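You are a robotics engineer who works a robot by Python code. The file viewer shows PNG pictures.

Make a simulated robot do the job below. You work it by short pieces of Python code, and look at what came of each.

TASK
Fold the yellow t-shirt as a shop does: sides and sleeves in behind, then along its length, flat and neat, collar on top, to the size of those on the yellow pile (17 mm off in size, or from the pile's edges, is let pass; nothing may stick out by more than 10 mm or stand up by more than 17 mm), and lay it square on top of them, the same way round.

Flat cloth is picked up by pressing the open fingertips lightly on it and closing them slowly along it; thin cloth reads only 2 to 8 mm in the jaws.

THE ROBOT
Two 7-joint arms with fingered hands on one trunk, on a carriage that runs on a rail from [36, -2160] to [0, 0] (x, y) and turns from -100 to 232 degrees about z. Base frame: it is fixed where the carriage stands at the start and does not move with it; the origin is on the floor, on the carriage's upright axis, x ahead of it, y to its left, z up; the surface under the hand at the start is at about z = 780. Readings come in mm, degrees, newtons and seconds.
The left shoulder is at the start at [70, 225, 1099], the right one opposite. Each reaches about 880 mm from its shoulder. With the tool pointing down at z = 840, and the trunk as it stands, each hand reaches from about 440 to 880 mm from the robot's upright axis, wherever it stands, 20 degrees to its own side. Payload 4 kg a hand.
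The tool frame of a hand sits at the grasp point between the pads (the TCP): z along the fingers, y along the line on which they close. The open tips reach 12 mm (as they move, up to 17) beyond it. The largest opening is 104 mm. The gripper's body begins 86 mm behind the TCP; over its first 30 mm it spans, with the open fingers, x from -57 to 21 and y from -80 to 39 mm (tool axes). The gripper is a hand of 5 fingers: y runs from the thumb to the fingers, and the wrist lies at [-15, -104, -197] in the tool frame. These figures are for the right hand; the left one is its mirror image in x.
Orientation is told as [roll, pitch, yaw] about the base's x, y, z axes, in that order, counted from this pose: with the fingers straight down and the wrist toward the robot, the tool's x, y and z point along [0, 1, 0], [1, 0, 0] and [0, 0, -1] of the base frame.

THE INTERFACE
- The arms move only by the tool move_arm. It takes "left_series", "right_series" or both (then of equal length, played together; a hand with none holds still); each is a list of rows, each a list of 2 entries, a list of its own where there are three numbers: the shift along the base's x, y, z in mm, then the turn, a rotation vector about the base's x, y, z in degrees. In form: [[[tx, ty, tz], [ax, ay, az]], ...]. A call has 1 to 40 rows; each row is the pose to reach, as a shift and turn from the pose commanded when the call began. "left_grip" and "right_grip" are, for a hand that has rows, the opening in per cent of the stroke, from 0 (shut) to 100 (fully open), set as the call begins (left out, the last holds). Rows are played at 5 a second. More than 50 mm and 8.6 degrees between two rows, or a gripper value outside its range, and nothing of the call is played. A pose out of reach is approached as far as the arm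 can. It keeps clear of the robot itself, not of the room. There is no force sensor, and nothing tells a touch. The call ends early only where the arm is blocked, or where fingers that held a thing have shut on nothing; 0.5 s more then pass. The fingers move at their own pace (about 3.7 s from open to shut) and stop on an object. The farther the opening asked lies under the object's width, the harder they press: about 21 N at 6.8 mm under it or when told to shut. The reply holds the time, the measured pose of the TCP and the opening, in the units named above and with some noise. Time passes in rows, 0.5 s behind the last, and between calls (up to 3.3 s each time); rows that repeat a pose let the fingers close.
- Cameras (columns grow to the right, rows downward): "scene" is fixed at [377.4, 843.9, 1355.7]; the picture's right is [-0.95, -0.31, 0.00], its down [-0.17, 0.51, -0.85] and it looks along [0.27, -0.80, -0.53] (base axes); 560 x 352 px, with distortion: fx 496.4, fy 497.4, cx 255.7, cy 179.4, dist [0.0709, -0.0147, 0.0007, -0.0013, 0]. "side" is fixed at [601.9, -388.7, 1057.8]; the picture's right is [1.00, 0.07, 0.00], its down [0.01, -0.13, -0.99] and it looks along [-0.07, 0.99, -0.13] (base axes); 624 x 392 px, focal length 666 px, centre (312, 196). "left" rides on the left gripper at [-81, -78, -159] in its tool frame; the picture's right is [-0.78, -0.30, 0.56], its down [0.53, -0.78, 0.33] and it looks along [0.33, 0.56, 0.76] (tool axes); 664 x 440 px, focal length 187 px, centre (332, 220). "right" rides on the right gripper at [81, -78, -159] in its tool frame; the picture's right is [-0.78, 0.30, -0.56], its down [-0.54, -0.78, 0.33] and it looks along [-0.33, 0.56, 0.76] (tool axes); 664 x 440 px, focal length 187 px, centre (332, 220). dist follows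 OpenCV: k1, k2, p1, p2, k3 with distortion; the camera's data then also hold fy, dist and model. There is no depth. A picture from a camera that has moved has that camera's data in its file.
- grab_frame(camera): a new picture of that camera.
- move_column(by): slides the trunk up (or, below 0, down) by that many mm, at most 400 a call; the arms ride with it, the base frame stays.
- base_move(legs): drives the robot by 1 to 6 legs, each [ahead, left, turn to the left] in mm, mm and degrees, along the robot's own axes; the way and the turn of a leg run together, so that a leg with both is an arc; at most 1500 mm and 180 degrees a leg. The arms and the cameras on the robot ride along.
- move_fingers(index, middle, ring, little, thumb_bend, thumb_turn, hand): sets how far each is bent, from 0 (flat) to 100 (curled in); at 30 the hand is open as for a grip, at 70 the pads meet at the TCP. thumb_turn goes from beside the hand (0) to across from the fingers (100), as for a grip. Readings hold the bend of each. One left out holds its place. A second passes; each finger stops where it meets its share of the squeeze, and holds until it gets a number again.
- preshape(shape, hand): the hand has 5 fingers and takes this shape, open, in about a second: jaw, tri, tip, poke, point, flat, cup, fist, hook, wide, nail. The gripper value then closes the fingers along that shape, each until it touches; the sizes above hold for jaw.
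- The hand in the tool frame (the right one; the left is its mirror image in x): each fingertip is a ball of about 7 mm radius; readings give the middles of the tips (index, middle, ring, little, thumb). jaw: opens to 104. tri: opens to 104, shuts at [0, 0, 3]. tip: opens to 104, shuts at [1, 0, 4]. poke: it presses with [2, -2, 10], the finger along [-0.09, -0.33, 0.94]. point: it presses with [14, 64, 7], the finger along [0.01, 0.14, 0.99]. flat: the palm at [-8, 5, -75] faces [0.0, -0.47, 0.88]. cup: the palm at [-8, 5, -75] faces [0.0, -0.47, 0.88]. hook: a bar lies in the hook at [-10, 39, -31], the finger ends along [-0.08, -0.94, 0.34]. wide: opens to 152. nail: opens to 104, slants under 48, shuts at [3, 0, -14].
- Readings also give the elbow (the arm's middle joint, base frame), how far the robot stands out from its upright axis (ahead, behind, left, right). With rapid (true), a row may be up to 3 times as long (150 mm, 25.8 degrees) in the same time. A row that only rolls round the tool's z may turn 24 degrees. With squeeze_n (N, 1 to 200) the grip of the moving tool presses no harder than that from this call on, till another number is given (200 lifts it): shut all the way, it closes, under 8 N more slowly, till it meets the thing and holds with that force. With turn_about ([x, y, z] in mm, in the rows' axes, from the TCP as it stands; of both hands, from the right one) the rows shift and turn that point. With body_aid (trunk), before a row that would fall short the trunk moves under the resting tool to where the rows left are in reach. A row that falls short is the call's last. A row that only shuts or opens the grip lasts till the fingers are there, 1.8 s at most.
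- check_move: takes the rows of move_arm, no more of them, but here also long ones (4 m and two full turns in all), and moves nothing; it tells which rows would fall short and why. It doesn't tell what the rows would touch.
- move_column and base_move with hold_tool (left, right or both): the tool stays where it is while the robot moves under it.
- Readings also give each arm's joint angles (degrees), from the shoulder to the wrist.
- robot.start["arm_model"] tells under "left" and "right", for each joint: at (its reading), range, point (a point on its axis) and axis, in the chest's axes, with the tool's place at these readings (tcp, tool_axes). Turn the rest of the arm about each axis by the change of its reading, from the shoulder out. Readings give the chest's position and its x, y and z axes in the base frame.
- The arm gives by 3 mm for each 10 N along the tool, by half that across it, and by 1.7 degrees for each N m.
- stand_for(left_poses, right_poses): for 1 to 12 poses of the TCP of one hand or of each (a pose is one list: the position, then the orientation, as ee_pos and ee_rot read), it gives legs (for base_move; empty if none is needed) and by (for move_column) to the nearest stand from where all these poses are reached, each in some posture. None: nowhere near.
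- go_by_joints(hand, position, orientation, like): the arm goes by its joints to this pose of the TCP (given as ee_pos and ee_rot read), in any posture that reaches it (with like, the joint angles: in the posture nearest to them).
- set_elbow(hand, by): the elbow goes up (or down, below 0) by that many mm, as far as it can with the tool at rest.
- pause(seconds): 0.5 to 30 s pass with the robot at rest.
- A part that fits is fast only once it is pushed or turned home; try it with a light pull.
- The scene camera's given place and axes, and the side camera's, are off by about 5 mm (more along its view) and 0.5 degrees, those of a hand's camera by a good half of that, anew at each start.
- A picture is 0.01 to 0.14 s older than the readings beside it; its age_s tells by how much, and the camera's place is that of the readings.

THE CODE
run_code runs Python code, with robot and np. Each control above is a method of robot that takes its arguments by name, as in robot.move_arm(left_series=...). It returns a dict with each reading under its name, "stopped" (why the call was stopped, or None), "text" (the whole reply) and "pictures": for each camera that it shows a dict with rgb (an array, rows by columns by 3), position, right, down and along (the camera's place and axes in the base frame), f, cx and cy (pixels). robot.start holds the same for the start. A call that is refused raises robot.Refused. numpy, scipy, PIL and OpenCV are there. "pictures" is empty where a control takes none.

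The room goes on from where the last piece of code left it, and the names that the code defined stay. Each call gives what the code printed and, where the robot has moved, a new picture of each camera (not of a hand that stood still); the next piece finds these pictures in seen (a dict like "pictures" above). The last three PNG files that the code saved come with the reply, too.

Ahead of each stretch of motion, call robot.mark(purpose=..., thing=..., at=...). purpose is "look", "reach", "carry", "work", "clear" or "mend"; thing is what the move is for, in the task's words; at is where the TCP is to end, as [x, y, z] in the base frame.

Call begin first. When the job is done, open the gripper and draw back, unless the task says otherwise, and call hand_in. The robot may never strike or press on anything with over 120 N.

Request:
begin()

```text
The code runs in /workdir/runs/start0.
clock: 0.0
left_ee_pos: [388.0, 483.1, 1013.7]
left_ee_rot: [0.2, -0.2, -0.3]
left_opening: 103.6
left_shape: jaw
left_bend: [30.0, 30.0, 30.0, 30.0, 30.0, 97.0]
left_fingertips: [[-6.1, 57.5, 3.8], [11.4, 58.9, 3.1], [28.1, 59.6, 0.4], [43.5, 56.5, -18.8], [0.1, -59.0, 1.8]]
left_joint angles: [-8.2, 66.9, 50.5, 120.3, 77.4, -100.3, 11.6]
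left_elbow: [66.0, 544.1, 979.0]
right_ee_pos: [552.4, 105.3, 1069.4]
right_ee_rot: [0.0, 0.1, -0.1]
right_opening: 103.7
right_shape: jaw
right_bend: [30.0, 30.0, 30.0, 30.0, 30.0, 97.0]
right_fingertips: [[6.5, 59.0, 3.2], [-11.1, 59.8, 4.4], [-27.9, 58.6, -0.1], [-43.3, 56.8, -18.4], [0.6, -59.4, 1.8]]
right_joint angles: [114.1, 2.8, -90.2, 83.2, -102.6, 87.7, -99.3]
right_elbow: [381.0, -222.0, 1238.0]
trunk travel left (down, up): [-594.0, 346.0]
robot x, y, heading: [-0.5, 0.2, 0.1]
stands out: [630.0, 230.0, 610.0, 2380.0]
chest position: [-0.0, -0.1, 1099.0]
chest axes: [[1.0, 0.0, 0.0], [0.0, 1.0, 0.0], [0.0, 0.0, 1.0]]
at 0 s; pictures: scene, right, left, side
```

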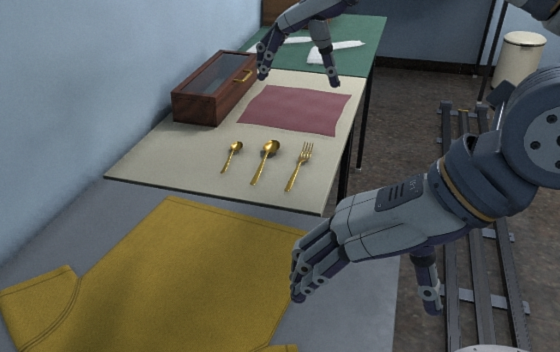

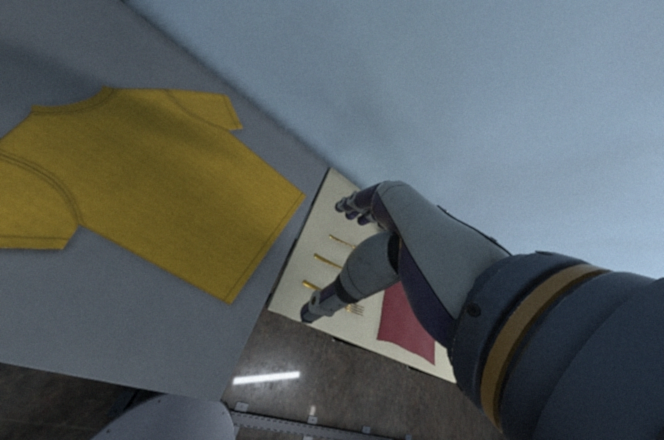

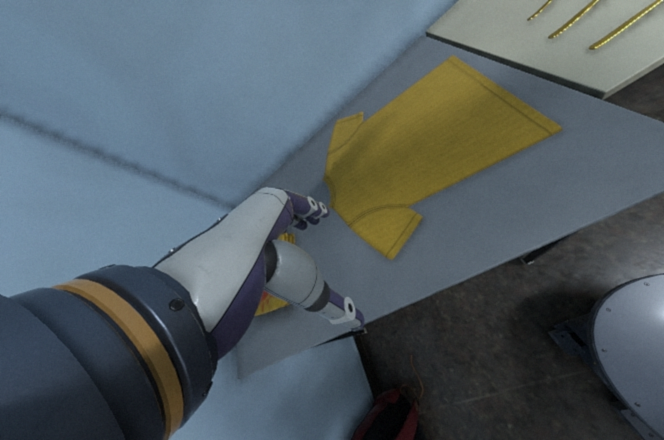

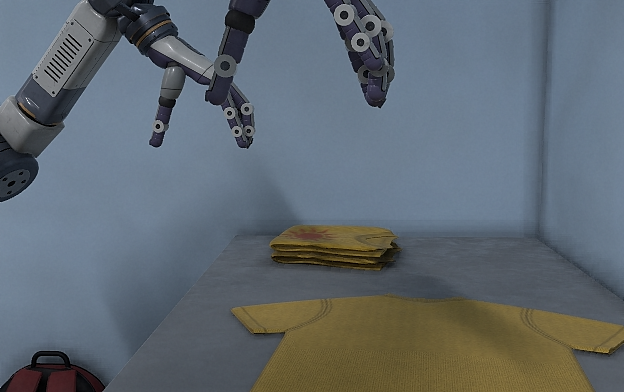

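```python
import numpy as np, cv2, json
from PIL import Image
S=robot.start
print(S.keys())
for k,p in S['pictures'].items():
    print(k,{a:(b if a!='rgb' else b.shape) for a,b in p.items()})
print(S['arm_model'])
def save(img,name,s=2,box=None):
    im=Image.fromarray(np.asarray(img).astype(np.uint8))
    if box: im=im.crop(box)
    im=im.resize((int(im.width*s),int(im.height*s)),Image.BICUBIC)
    im.save(name)
for k in ['scene','side','left']:
    save(S['pictures'][k]['rgb'],f's_{k}.png',2.5)
save(S['pictures']['right']['rgb'],f's_right.png',2.5)
import os; print(os.getcwd())
```

```text
dict_keys(['stopped', 'text', 'clock', 'left_ee_pos', 'left_ee_rot', 'left_opening', 'left_shape', 'left_bend', 'left_fingertips', 'left_joint angles', 'left_elbow', 'right_ee_pos', 'right_ee_rot', 'right_opening', 'right_shape', 'right_bend', 'right_fingertips', 'right_joint angles', 'right_elbow', 'trunk travel left (down, up)', 'robot x, y, heading', 'stands out', 'chest position', 'chest axes', 'pictures', 'arm_model'])
scene {'position': array([ 377.4,  843.9, 1355.7]), 'right': array([-0.9497, -0.3132,  0.    ]), 'down': array([-0.1669,  0.506 , -0.8462]), 'along': array([ 0.2651, -0.8036, -0.5328]), 'f': 496.4, 'cx': 255.7, 'cy': 179.4, 'fy': 497.4, 'dist': array([ 0.0709, -0.0147,  0.0007, -0.0013,  0.    ]), 'model': 'radial', 'age_s': 0.074, 'rgb': (352, 560, 3)}
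right {'position': array([ 473.7,  186.5, 1229.3]), 'right': array([ 0.2971, -0.7764,  0.5558]), 'down': array([-0.7779, -0.5342, -0.3306]), 'along': array([ 0.5536, -0.3341, -0.7627]), 'f': 187.4, 'cx': 332.0, 'cy': 220.0, 'age_s': 0.026, 'rgb': (440, 664, 3)}
left {'position': array([ 309.9,  400.8, 1171.7]), 'right': array([-0.298 , -0.7729, -0.5601]), 'down': array([-0.7739,  0.5391, -0.3323]), 'along': array([ 0.5588,  0.3344, -0.7589]), 'f': 187.4, 'cx': 332.0, 'cy': 220.0, 'age_s': 0.036, 'rgb': (440, 664, 3)}
side {'position': array([ 601.9, -388.7, 1057.8]), 'right': array([0.9974, 0.0716, 0.    ]), 'down': array([ 0.0096, -0.1342, -0.9909]), 'along': array([-0.0709,  0.9884, -0.1346]), 'f': 665.6, 'cx': 312.0, 'cy': 196.0, 'age_s': 0.072, 'rgb': (392, 624, 3)}
{'left': {'at': [-8.2, 66.94, 50.51, 120.26, 77.42, -100.27, 11.57], 'range': [[-66.0, 170.0], [-23.0, 147.0], [-147.0, 147.0], [2.0, 144.0], [-164.0, 164.0], [-115.0, 115.0], [-172.0, 172.0]], 'point': [[70.0, 155.0, 0.0], [70.0, 225.0, 0.0], [64.3, 318.8, -39.5], [65.6, 543.9, -119.6], [139.5, 542.1, -45.9], [283.0, 498.0, 111.6], [316.2, 498.0, 67.8]], 'axis': [[0.0, -1.0, 0.0], [0.9898, 0.0, -0.1426], [0.0559, -0.9201, 0.3877], [0.6804, -0.2491, -0.6892], [-0.6593, 0.2025, -0.7241], [-0.1641, -0.9786, -0.1243], [-0.6044, 0.0002, 0.7967]], 'slides': [False, False, False, False, False, False, False], 'tcp': [388.0, 483.2, -85.3], 'tool_axes': [[0.0045, 1.0, 0.0032], [1.0, -0.0045, 0.0032], [0.0032, 0.0031, -1.0]]}, 'right': {'at': [114.08, 2.81, -90.2, 83.2, -102.64, 87.72, -99.3], 'range': [[-66.0, 170.0], [-23.0, 147.0], [-147.0, 147.0], [2.0, 144.0], [-164.0, 164.0], [-115.0, 115.0], [-172.0, 172.0]], 'point': [[70.0, -155.0, 0.0], [70.0, -225.0, 0.0], [163.0, -230.0, 41.6], [380.9, -221.7, 138.9], [414.7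, -124.1, 153.6], [448.2, 90.5, 167.7], [481.2, 90.4, 123.8]], 'axis': [[0.0, -1.0, 0.0], [0.408, 0.0, -0.913], [0.9119, -0.049, 0.4075], [-0.4079, 0.0035, 0.913], [0.1539, 0.9859, 0.0649], [-0.7889, 0.1622, -0.5928], [0.6006, -0.0007, -0.7995]], 'slides': [False, False, False, False, False, False, False], 'tcp': [552.4, 105.3, -29.7], 'tool_axes': [[0.0009, 1.0, -0.0002], [1.0, -0.0009, -0.0015], [-0.0015, -0.0001, -1.0]]}}
/workdir/runs/start0
at 0 s; pictures: s_side.png, s_left.png, s_right.png
```

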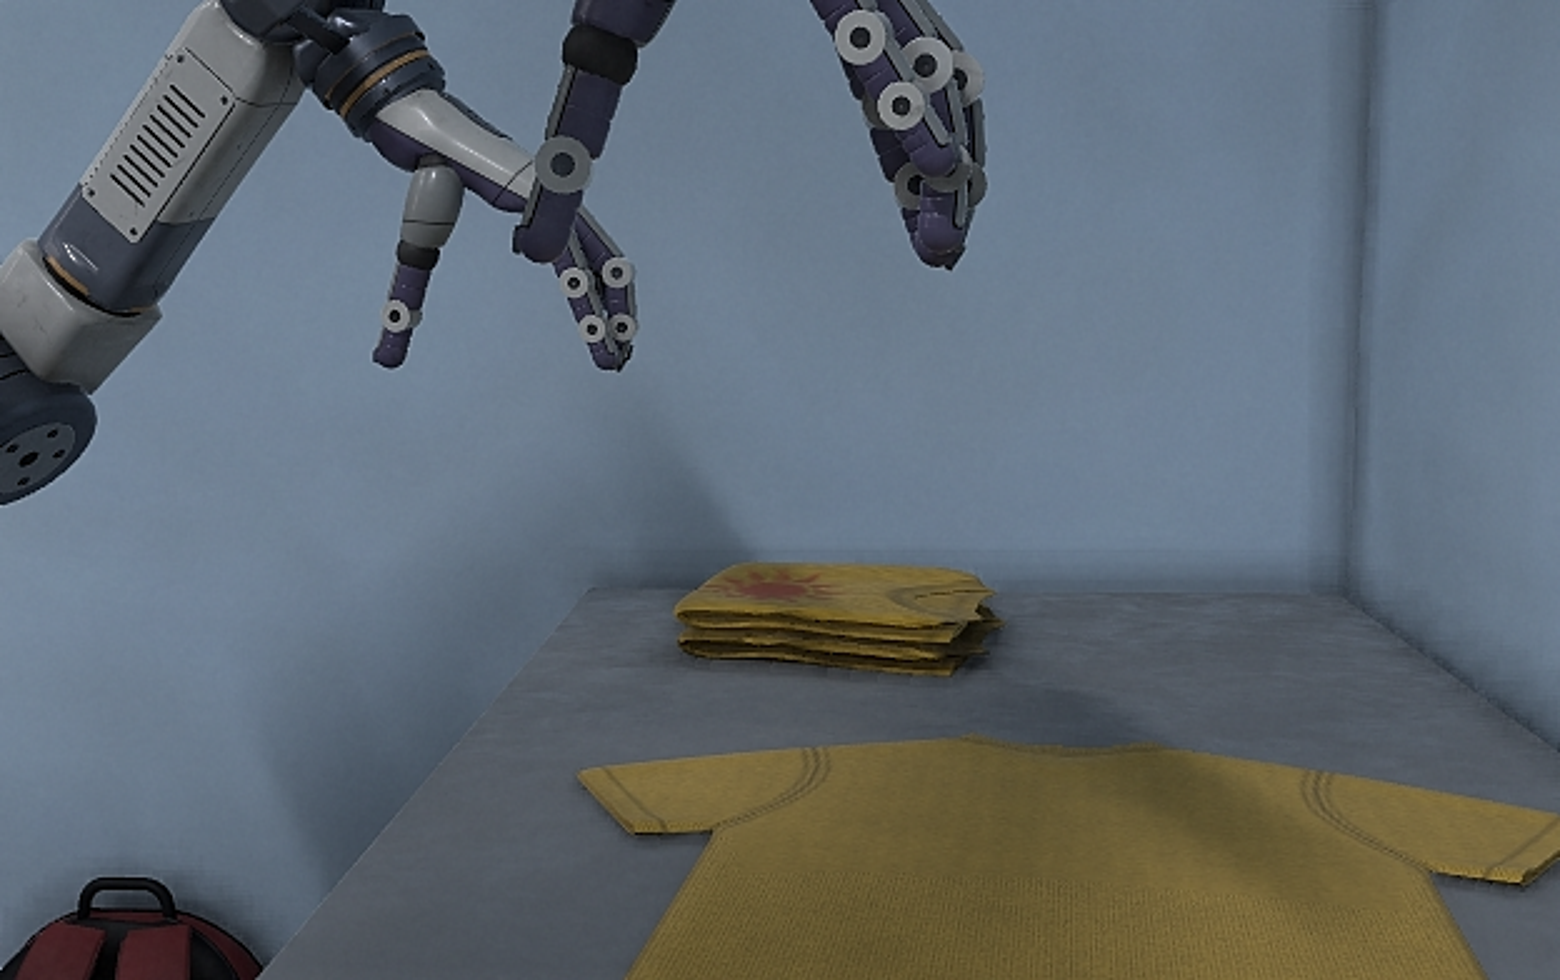

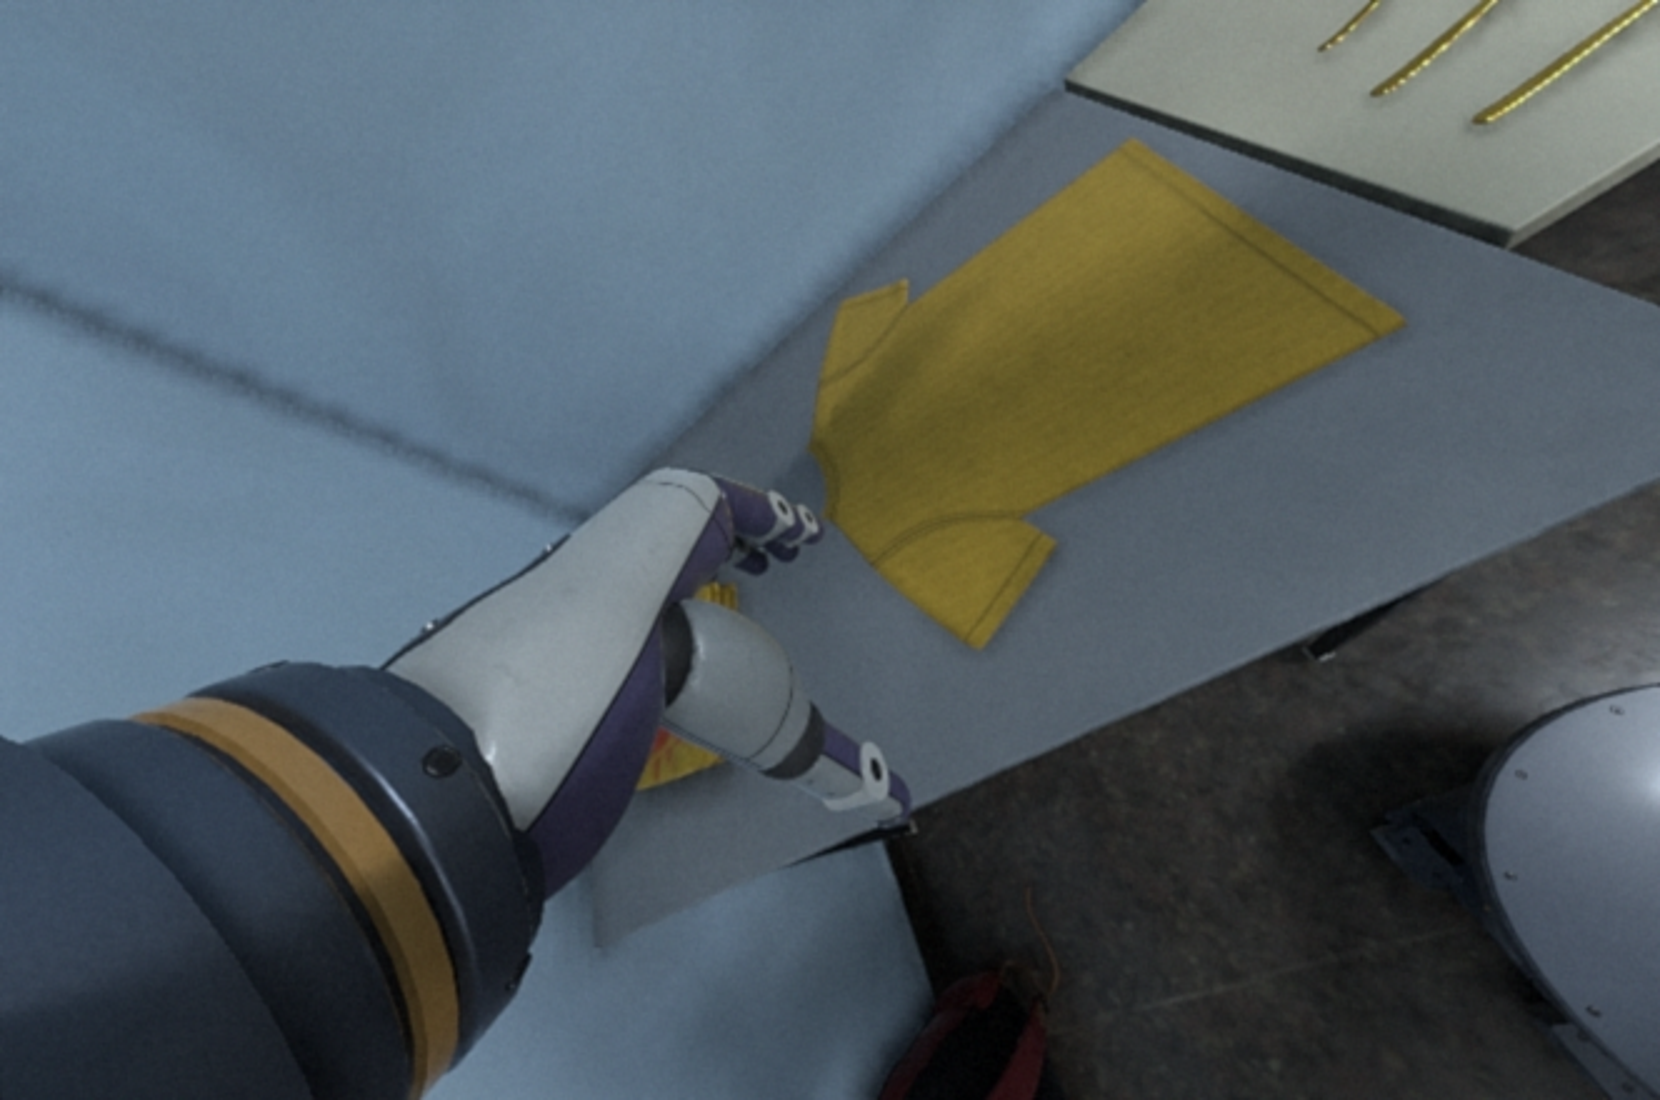

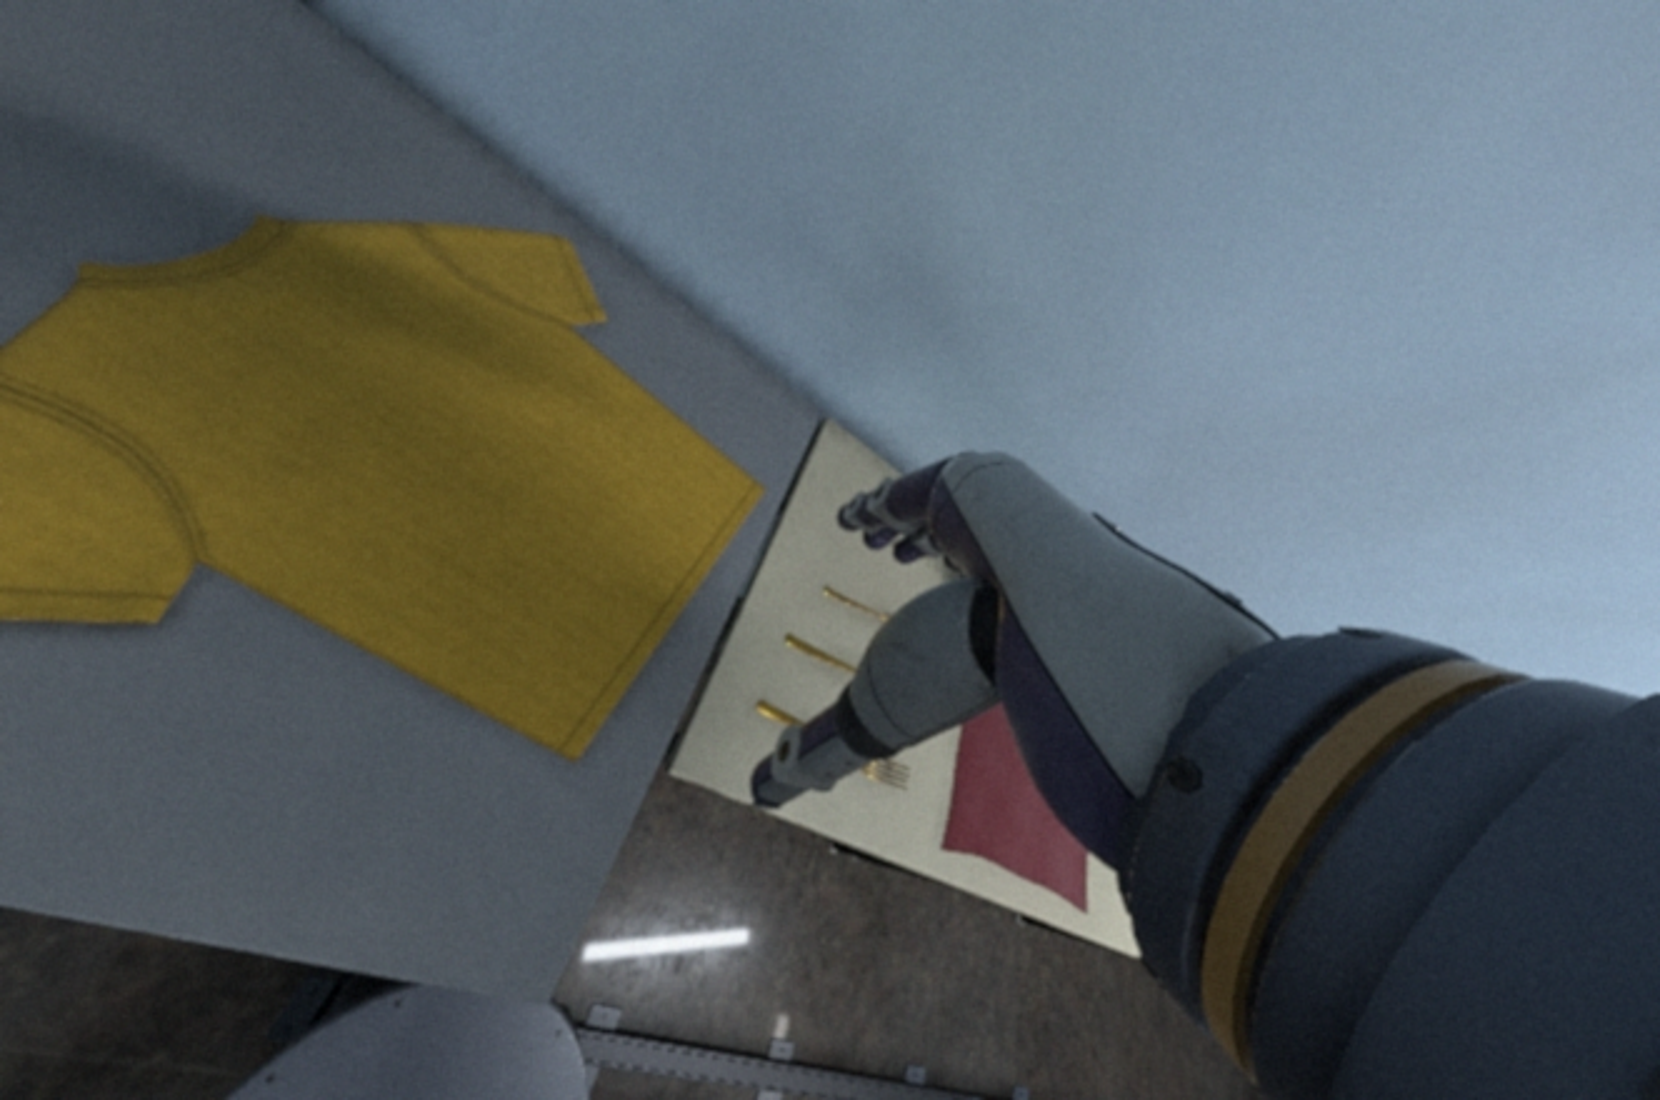

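View /workdir/runs/start0/s_scene.png

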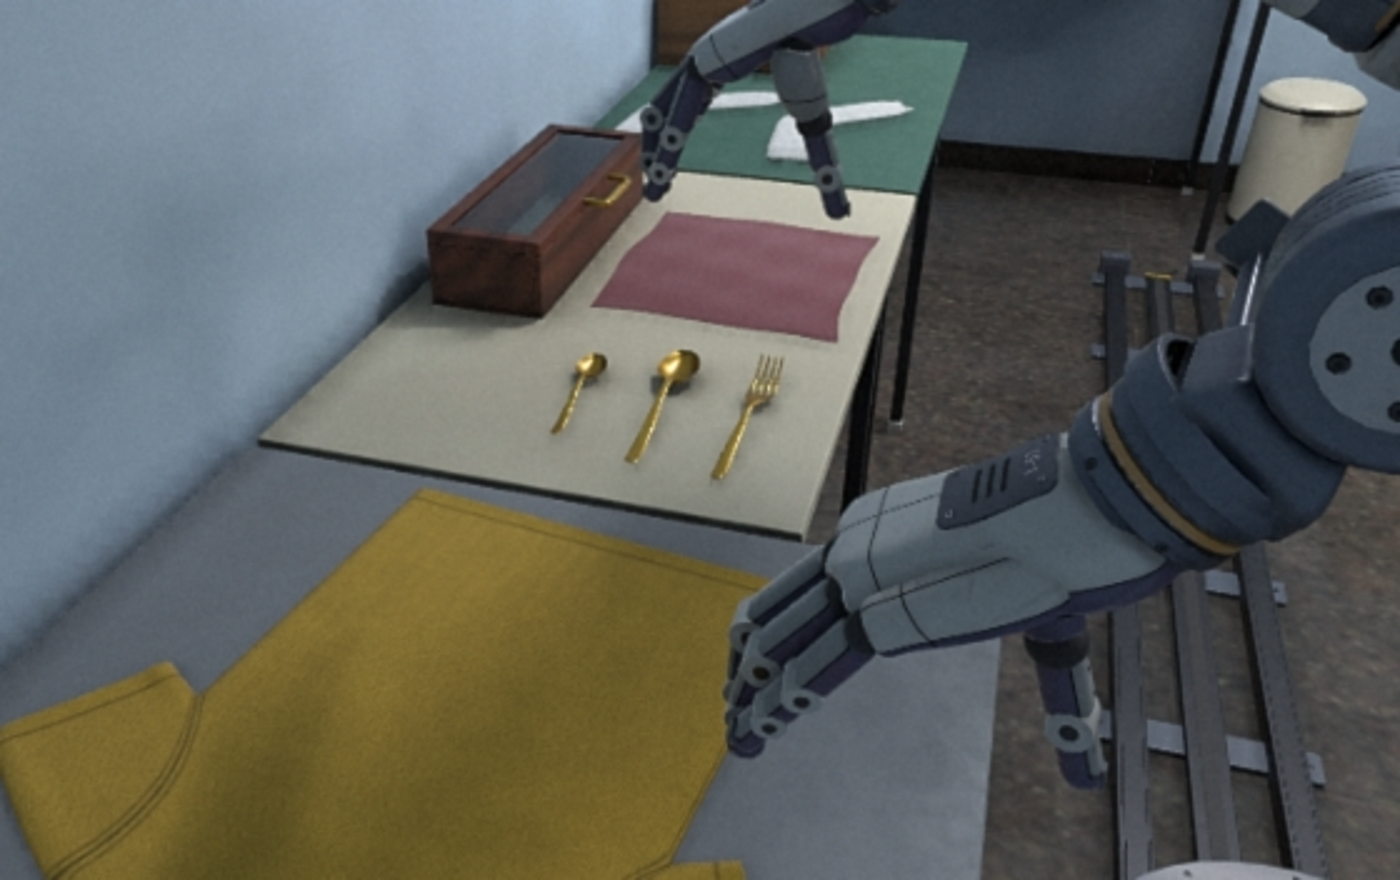

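```python
def proj(p,P):
    P=np.asarray(P,float); d=P-np.asarray(p['position'])
    x=d@np.asarray(p['right']); y=d@np.asarray(p['down']); z=d@np.asarray(p['along'])
    z=np.where(z<1,np.nan,z)
    x=x/z; y=y/z
    if 'dist' in p and p['dist'] is not None:
        k1,k2,p1,p2,k3=p['dist']; r2=x*x+y*y
        r2=np.where(r2>1.2,np.nan,r2)
        g=1+k1*r2+k2*r2**2+k3*r2**3
        x,y=x*g+2*p1*x*y+p2*(r2+2*x*x), y*g+p1*(r2+2*y*y)+2*p2*x*y
    return np.stack([p['f']*x+p['cx'],p.get('fy',p['f'])*y+p['cy']],-1)
def ray(p,u,v):
    if 'dist' in p and p['dist'] is not None:
        K=np.array([[p['f'],0,p['cx']],[0,p.get('fy',p['f']),p['cy']],[0,0,1]])
        x,y=cv2.undistortPoints(np.array([[[u,v]]],float),K,np.asarray(p['dist']))[0,0]
    else: x=(u-p['cx'])/p['f']; y=(v-p['cy'])/p['f']
    d=x*np.asarray(p['right'])+y*np.asarray(p['down'])+np.asarray(p['along'])
    return d/np.linalg.norm(d)
def onz(p,u,v,z):
    d=ray(p,u,v); o=np.asarray(p['position']); return o+d*(z-o[2])/d[2]
def tri(obs):
    A=np.zeros((3,3)); b=np.zeros(3)
    for p,u,v in obs:
        d=ray(p,u,v); M=np.eye(3)-np.outer(d,d); A+=M; b+=M@np.asarray(p['position'])
    X=np.linalg.solve(A,b)
    return X,[np.round(proj(p,X)-[u,v],1) for p,u,v in obs]
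def top(p,z,xr=(200,1050),yr=(-150,1050),s=1.0,grid=50,name=None):
    # picture: up = +x, left = +y
    W=int((yr[1]-yr[0])*s); H=int((xr[1]-xr[0])*s)
    Y,X=np.meshgrid(yr[1]-(np.arange(W)+.5)/s, xr[1]-(np.arange(H)+.5)/s)
    uv=proj(p,np.stack([X,Y,np.full_like(X,z)],-1))-0.5
    uv=np.nan_to_num(uv,nan=-100).astype(np.float32)
    im=cv2.remap(np.ascontiguousarray(p['rgb']).astype(np.uint8),uv[...,0],uv[...,1],cv2.INTER_CUBIC)
    if grid:
        o=im.copy()
        for x in range(int(np.ceil(xr[0]/grid)*grid),int(xr[1]),grid):
            r=int((xr[1]-x)*s); cv2.line(o,(0,r),(W,r),(255,255,255),1)
        for y in range(int(np.ceil(yr[0]/grid)*grid),int(yr[1]),grid):
            c=int((yr[1]-y)*s); cv2.line(o,(c,0),(c,H),(255,255,255),1)
        im=cv2.addWeighted(im,.8,o,.2,0)
        for x in range(int(np.ceil(xr[0]/grid)*grid),int(xr[1]),grid):
            r=int((xr[1]-x)*s); cv2.putText(im,str(x),(2,r-2),0,.4,(255,255,255),1)
        for y in range(int(np.ceil(yr[0]/grid)*grid),int(yr[1]),grid):
            c=int((yr[1]-y)*s); cv2.putText(im,str(y),(c+2,12),0,.4,(255,255,255),1)
    if name: Image.fromarray(im).save(name)
    return im
P0=S['pictures']
L,R,SC,SD=P0['left'],P0['right'],P0['scene'],P0['side']
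q=lambda p,u,v:(p,u/2.5,v/2.5)
pts={'hem_far':[q(L,1133,138),q(R,765,489),q(SC,418,489)],
'hem_near':[q(L,1407,322),q(R,577,761)],
'pit_far':[q(L,909,304),q(R,576,326),q(SC,200,696),q(SD,1432,875)],
'cuff_far_low':[q(L,907,279),q(R,607,321),q(SC,168,661),q(SD,1525,883)],
'cuff_far_up':[q(L,842,300),q(R,568,237)],
'pit_near':[q(L,1022,517),q(R,200,562),q(SD,714,831)],
'cuff_near_low':[q(L,1057,542),q(R,159,624),q(SD,636,833),q(SC,741,860)],
'cuff_near_up':[q(L,981,650),q(SD,577,772)],
'neck_near':[q(L,829,519),q(R,80,265),q(SD,965,735)],
'neck_far':[q(L,809,446),q(R,261,214),q(SD,1160,744)],
'tab2_far':[q(L,1065,80),q(R,826,419),q(SC,258,440)],
'tab2_near':[q(L,1510,234),q(R,669,773),q(SC,803,533)]}
for k,o in pts.items():
    X,e=tri(o); print(k,X.round(1),e,[onz(*a,780)[:2].round(0) for a in o])
top(L,780,name='t_left.png');top(R,780,name='t_right.png');top(SD,780,name='t_side.png');
```

```text
hem_far [815.4  95.8 779.3] [array([-1.7, -1.8]), array([-0. ,  1.6]), array([0.2, 1.4])] [array([804.,  99.]), array([820.,  98.]), array([818.,  92.])]
hem_near [488.8 126.6 769.3] [array([-1.4,  0.1]), array([0. , 0.8])] [array([483., 133.]), array([490., 129.])]
pit_far [844.2 354.6 781.4] [array([-0.8, -1.5]), array([-1.3,  1.8]), array([-1.6, -0.7]), array([-0.7,  1.6])] [array([838., 355.]), array([853., 356.]), array([842., 354.]), array([848., 364.])]
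cuff_far_low [878.1 338.1 785.3] [array([-0.4, -1.3]), array([-0.2,  0.5]), array([-0.7,  0.6]), array([-1.6,  1.3])] [array([879., 339.]), array([885., 340.]), array([883., 332.]), array([887., 356.])]
cuff_far_up [940.2 420.4 786.2] [array([-1.1, -0.5]), array([0.2, 1.7])] [array([944., 419.]), array([952., 427.])]
pit_near [512.1 392.7 780.8] [array([-0.8, -1. ]), array([-1.3,  0.5]), array([-1. ,  1.3])] [array([509., 393.]), array([513., 393.]), array([513., 400.])]
cuff_near_low [473.7 379.5 784.6] [array([ 0.6, -1.5]), array([-2.4,  0.4]), array([-2.6,  0.4]), array([-2.3,  1.1])] [array([473., 382.]), array([475., 380.]), array([475., 394.]), array([472., 373.])]
cuff_near_up [426.7 478.7 782.7] [array([-0.8, -0.8]), array([-1.5,  0.6])] [array([425., 478.]), array([427., 490.])]
neck_near [640.5 563.4 782.2] [array([-1.7, -1.2]), array([0.4, 2.3]), array([-1.2,  1.4])] [array([635., 561.]), array([644., 568.]), array([643., 579.])]
neck_far [751.2 550.5 784.2] [array([-1.2, -0.3]), array([1.8, 1.7]), array([-1.3,  0.6])] [array([751., 549.]), array([755., 558.]), array([756., 568.])]
tab2_far [985.6  65.1 775.6] [array([-1.3, -1.5]), array([-0. ,  1.1]), array([0.2, 1.3])] [array([967.,  71.]), array([985.,  68.]), array([985.,  67.])]
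tab2_near [503.8  56.5 776.8] [array([ 2.8, -4.4]), array([-1.1,  1.3]), array([-1. ,  2.2])] [array([498.,  66.]), array([507.,  56.]), array([503.,  53.])]
at 0 s; pictures: t_left.png, t_right.png, t_side.png
```

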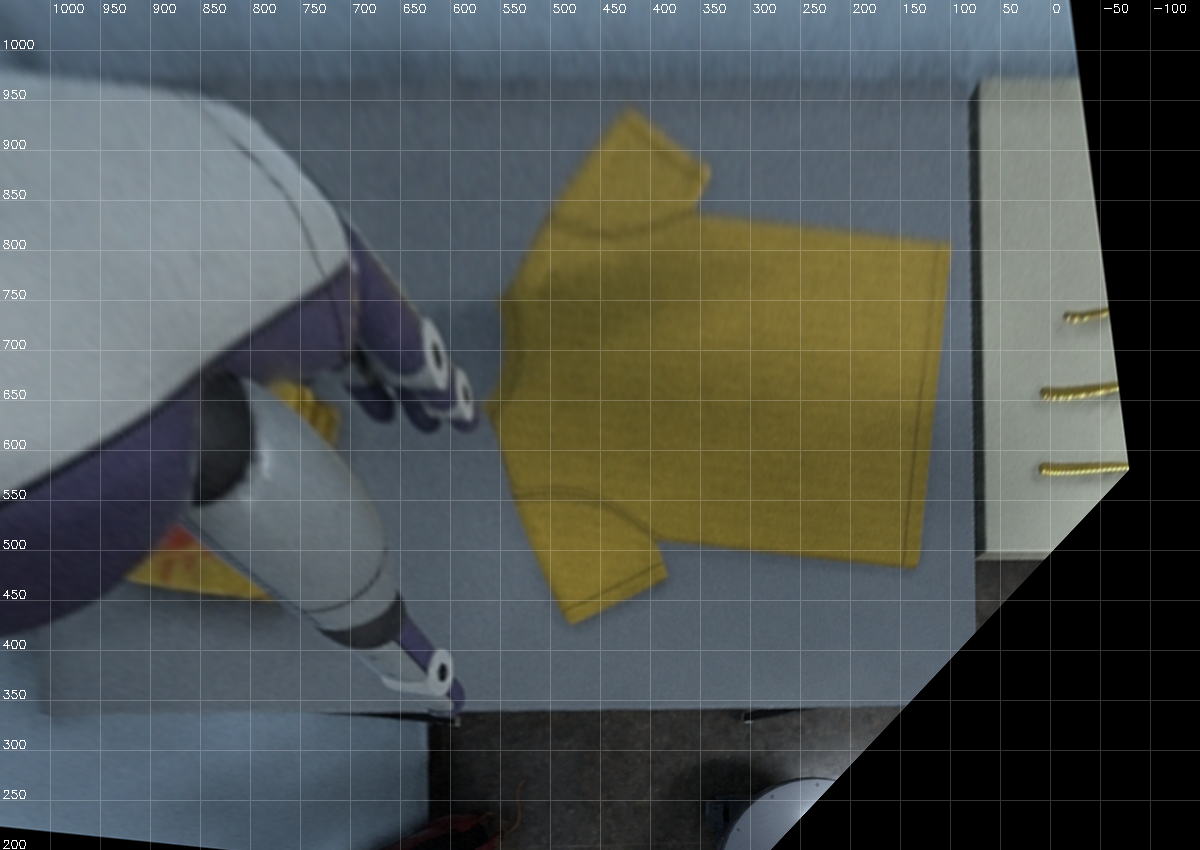

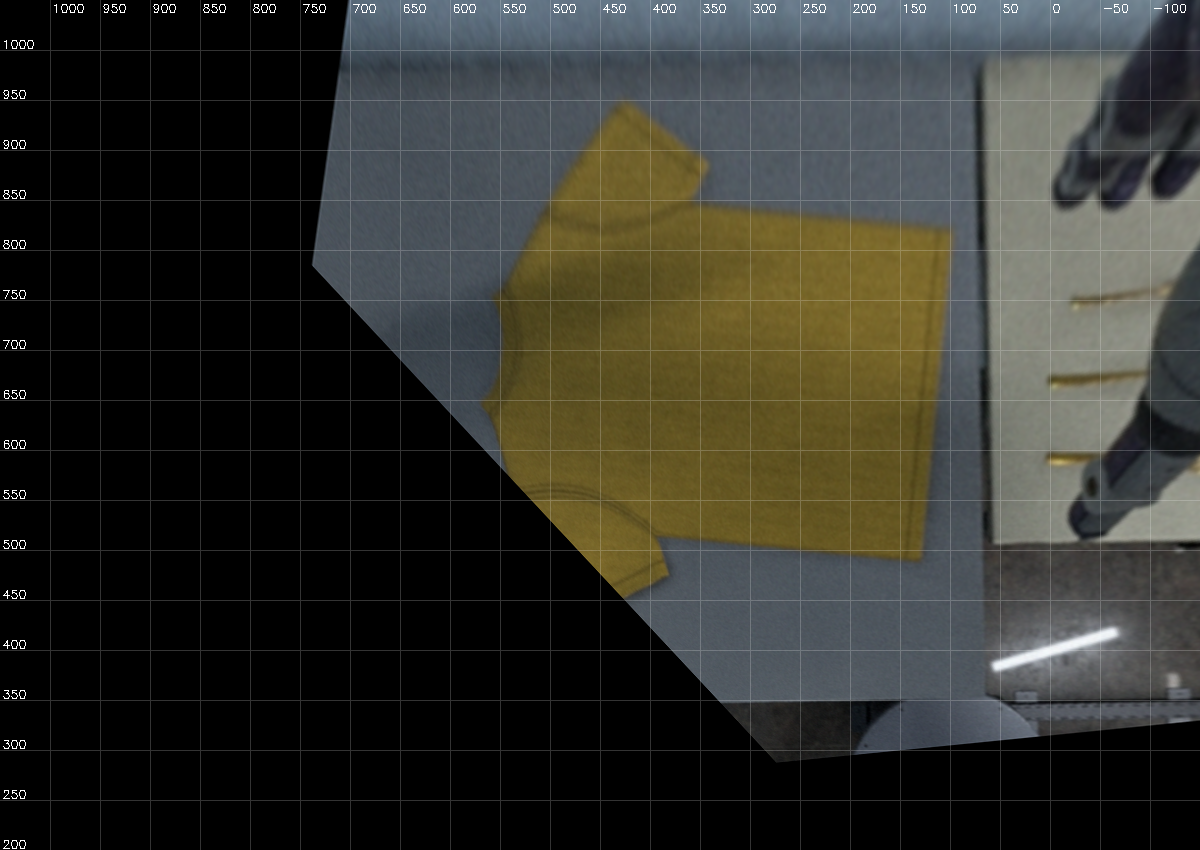

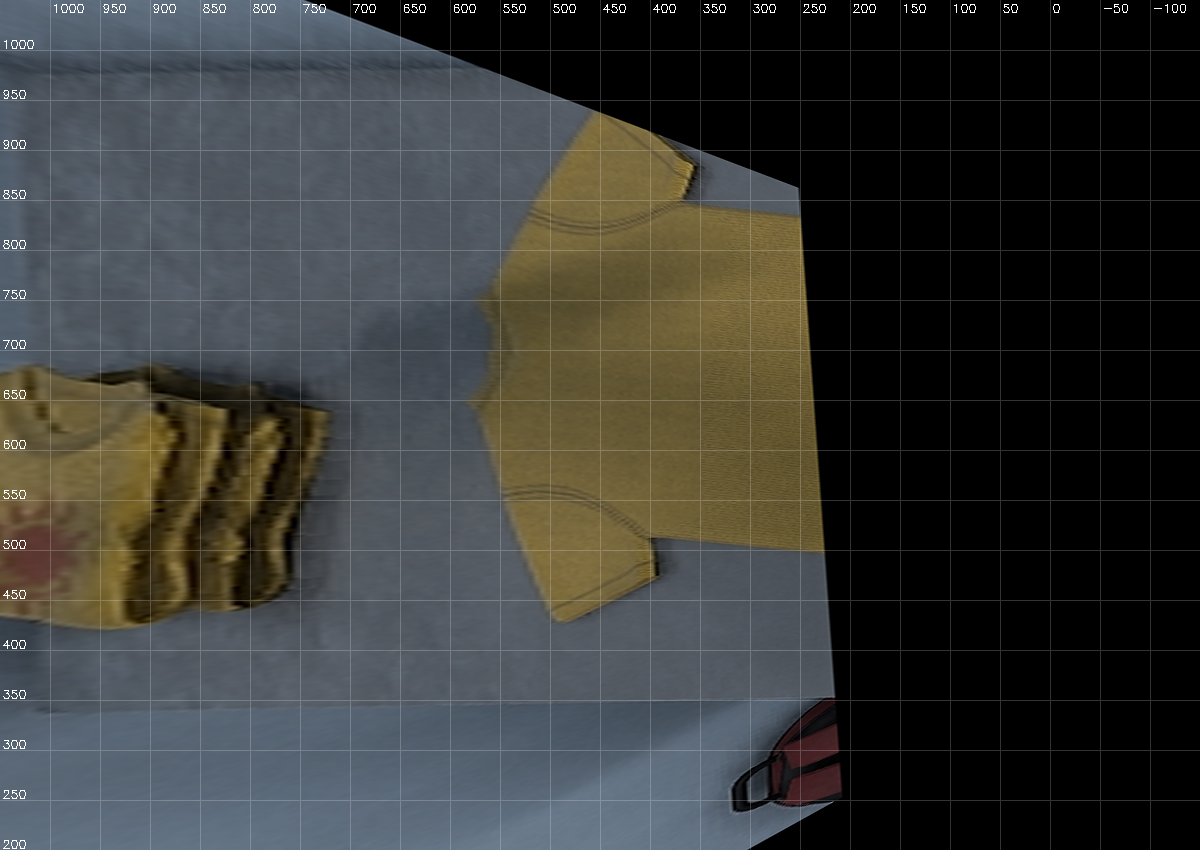

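```python
def avg(cam,n=8):
    fs=[]
    for i in range(n):
        r=robot.grab_frame(camera=cam)
        fs.append(r['pictures'][cam])
    p=dict(fs[0])
    p['rgb']=np.mean([f['rgb'].astype(float) for f in fs],0).round().astype(np.uint8)
    p['position']=np.mean([f['position'] for f in fs],0)
    M=np.mean([[f['right'],f['down'],f['along']] for f in fs],0)
    U,_,V=np.linalg.svd(M); M=U@V
    p['right'],p['down'],p['along']=M
    p['sd']=(np.std([f['position'] for f in fs],0).round(2),np.std([f['along'] for f in fs],0).round(4))
    return p
A0={c:avg(c) for c in ['left','right','side','scene']}
for c,p in A0.items(): print(c,p['position'].round(1),p['right'].round(4),p['along'].round(4),p['sd'])
def gam(im,g=0.7): return (255*(im/255.)**g).astype(np.uint8)
save(gam(A0['side']['rgb']),'a.png',9,(255,210,415,285))
save(gam(A0['left']['rgb']),'b.png',8,(220,200,360,340))
r=robot.grab_frame(camera='side'); print(r['text'])
```

```text
left [ 309.9  400.8 1171.7] [-0.298  -0.773  -0.5601] [ 0.5588  0.3344 -0.7589] (array([0., 0., 0.]), array([0., 0., 0.]))
right [ 473.7  186.5 1229.3] [ 0.2971 -0.7764  0.5558] [ 0.5537 -0.3342 -0.7628] (array([0., 0., 0.]), array([0., 0., 0.]))
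side [ 601.9 -388.7 1057.8] [ 0.9974  0.0716 -0.    ] [-0.0709  0.9884 -0.1346] (array([0., 0., 0.]), array([0., 0., 0.]))
scene [ 377.4  843.9 1355.7] [-0.9497 -0.3132 -0.    ] [ 0.2651 -0.8036 -0.5328] (array([0., 0., 0.]), array([0., 0., 0.]))
taken
at 0 s; pictures: a.png, b.png
```

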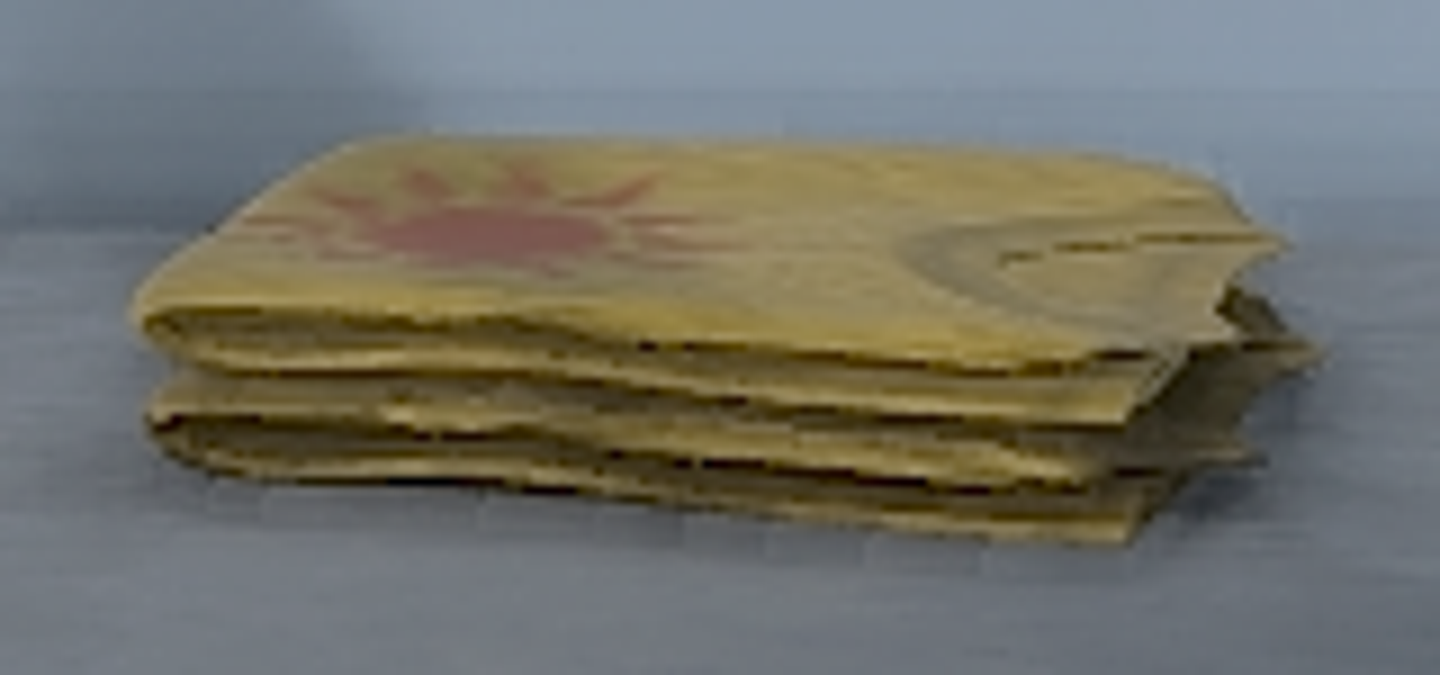

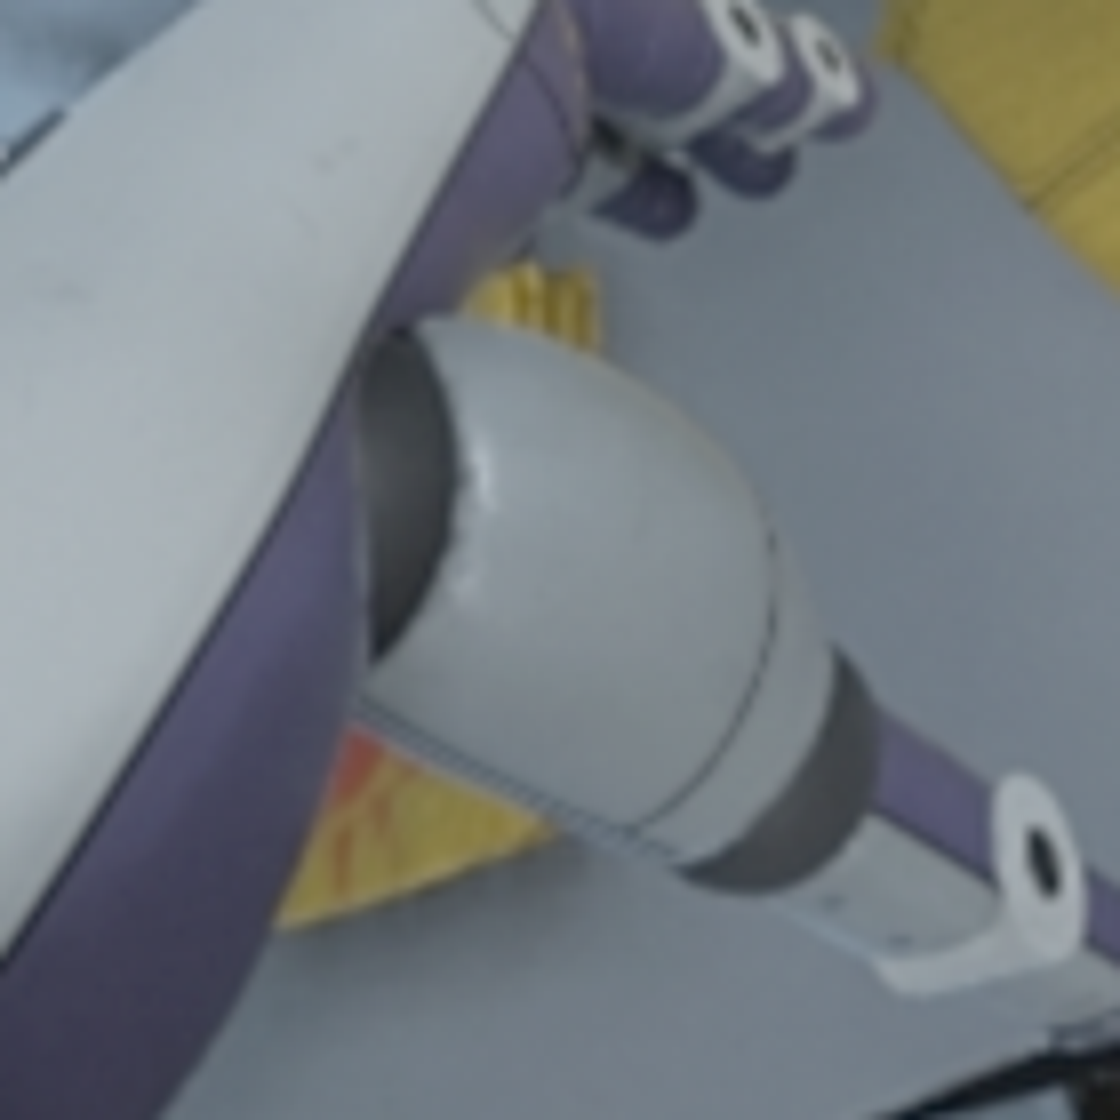

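```python
from scipy.optimize import least_squares
from scipy.spatial.transform import Rotation as Rot
def adj(p,d):
    # correction in the camera's own axes: 3 shifts (mm), 3 turns (deg)
    p=dict(p); M=np.array([p['right'],p['down'],p['along']]).T
    p['position']=np.asarray(p['position'])+M@d[:3]
    M=M@Rot.from_rotvec(np.radians(d[3:])).as_matrix()
    p['right'],p['down'],p['along']=M.T
    return p
for n,b in [('left',(300,40,580,270)),('right',(0,70,340,320))]:
    save(gam(A0[n]['rgb']),f'z_{n}.png',5,b)
save(gam(A0['side']['rgb']),f'z_side.png',4,(220,210,624,392))
am=S['arm_model']['left']
pt=np.array(am['point']); print(np.linalg.norm(pt[3]-pt[1]),np.linalg.norm(pt[5]-pt[3]),np.linalg.norm(np.array(am['tcp'])-pt[5]))
for z in [780,800,815,830]:
    print(z,[onz(SD,255+u/9,210+v/9,z)[:2].round(0) for u,v in [(1128,545),(250,482),(135,305),(360,140),(1100,152),(1230,330),(1290,243),(1000,370)]])
```

```text
340.61815864689305 320.6602719390102 223.63731799500727
780 [array([639., 721.]), array([468., 759.]), array([422., 926.]), array([ 453., 1137.]), array([ 644., 1133.]), array([667., 916.]), array([ 686., 1016.]), array([616., 872.])]
800 [array([636., 641.]), array([477., 676.]), array([435., 831.]), array([ 463., 1027.]), array([ 641., 1023.]), array([662., 822.]), array([680., 915.]), array([615., 781.])]
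815 [array([634., 581.]), array([484., 614.]), array([445., 760.]), array([471., 944.]), array([639., 941.]), array([659., 752.]), array([675., 839.]), array([614., 713.])]
830 [array([632., 521.]), array([492., 552.]), array([455., 689.]), array([480., 862.]), array([636., 859.]), array([655., 682.]), array([671., 763.]), array([613., 645.])]
at 0 s; pictures: z_left.png, z_right.png, z_side.png
```

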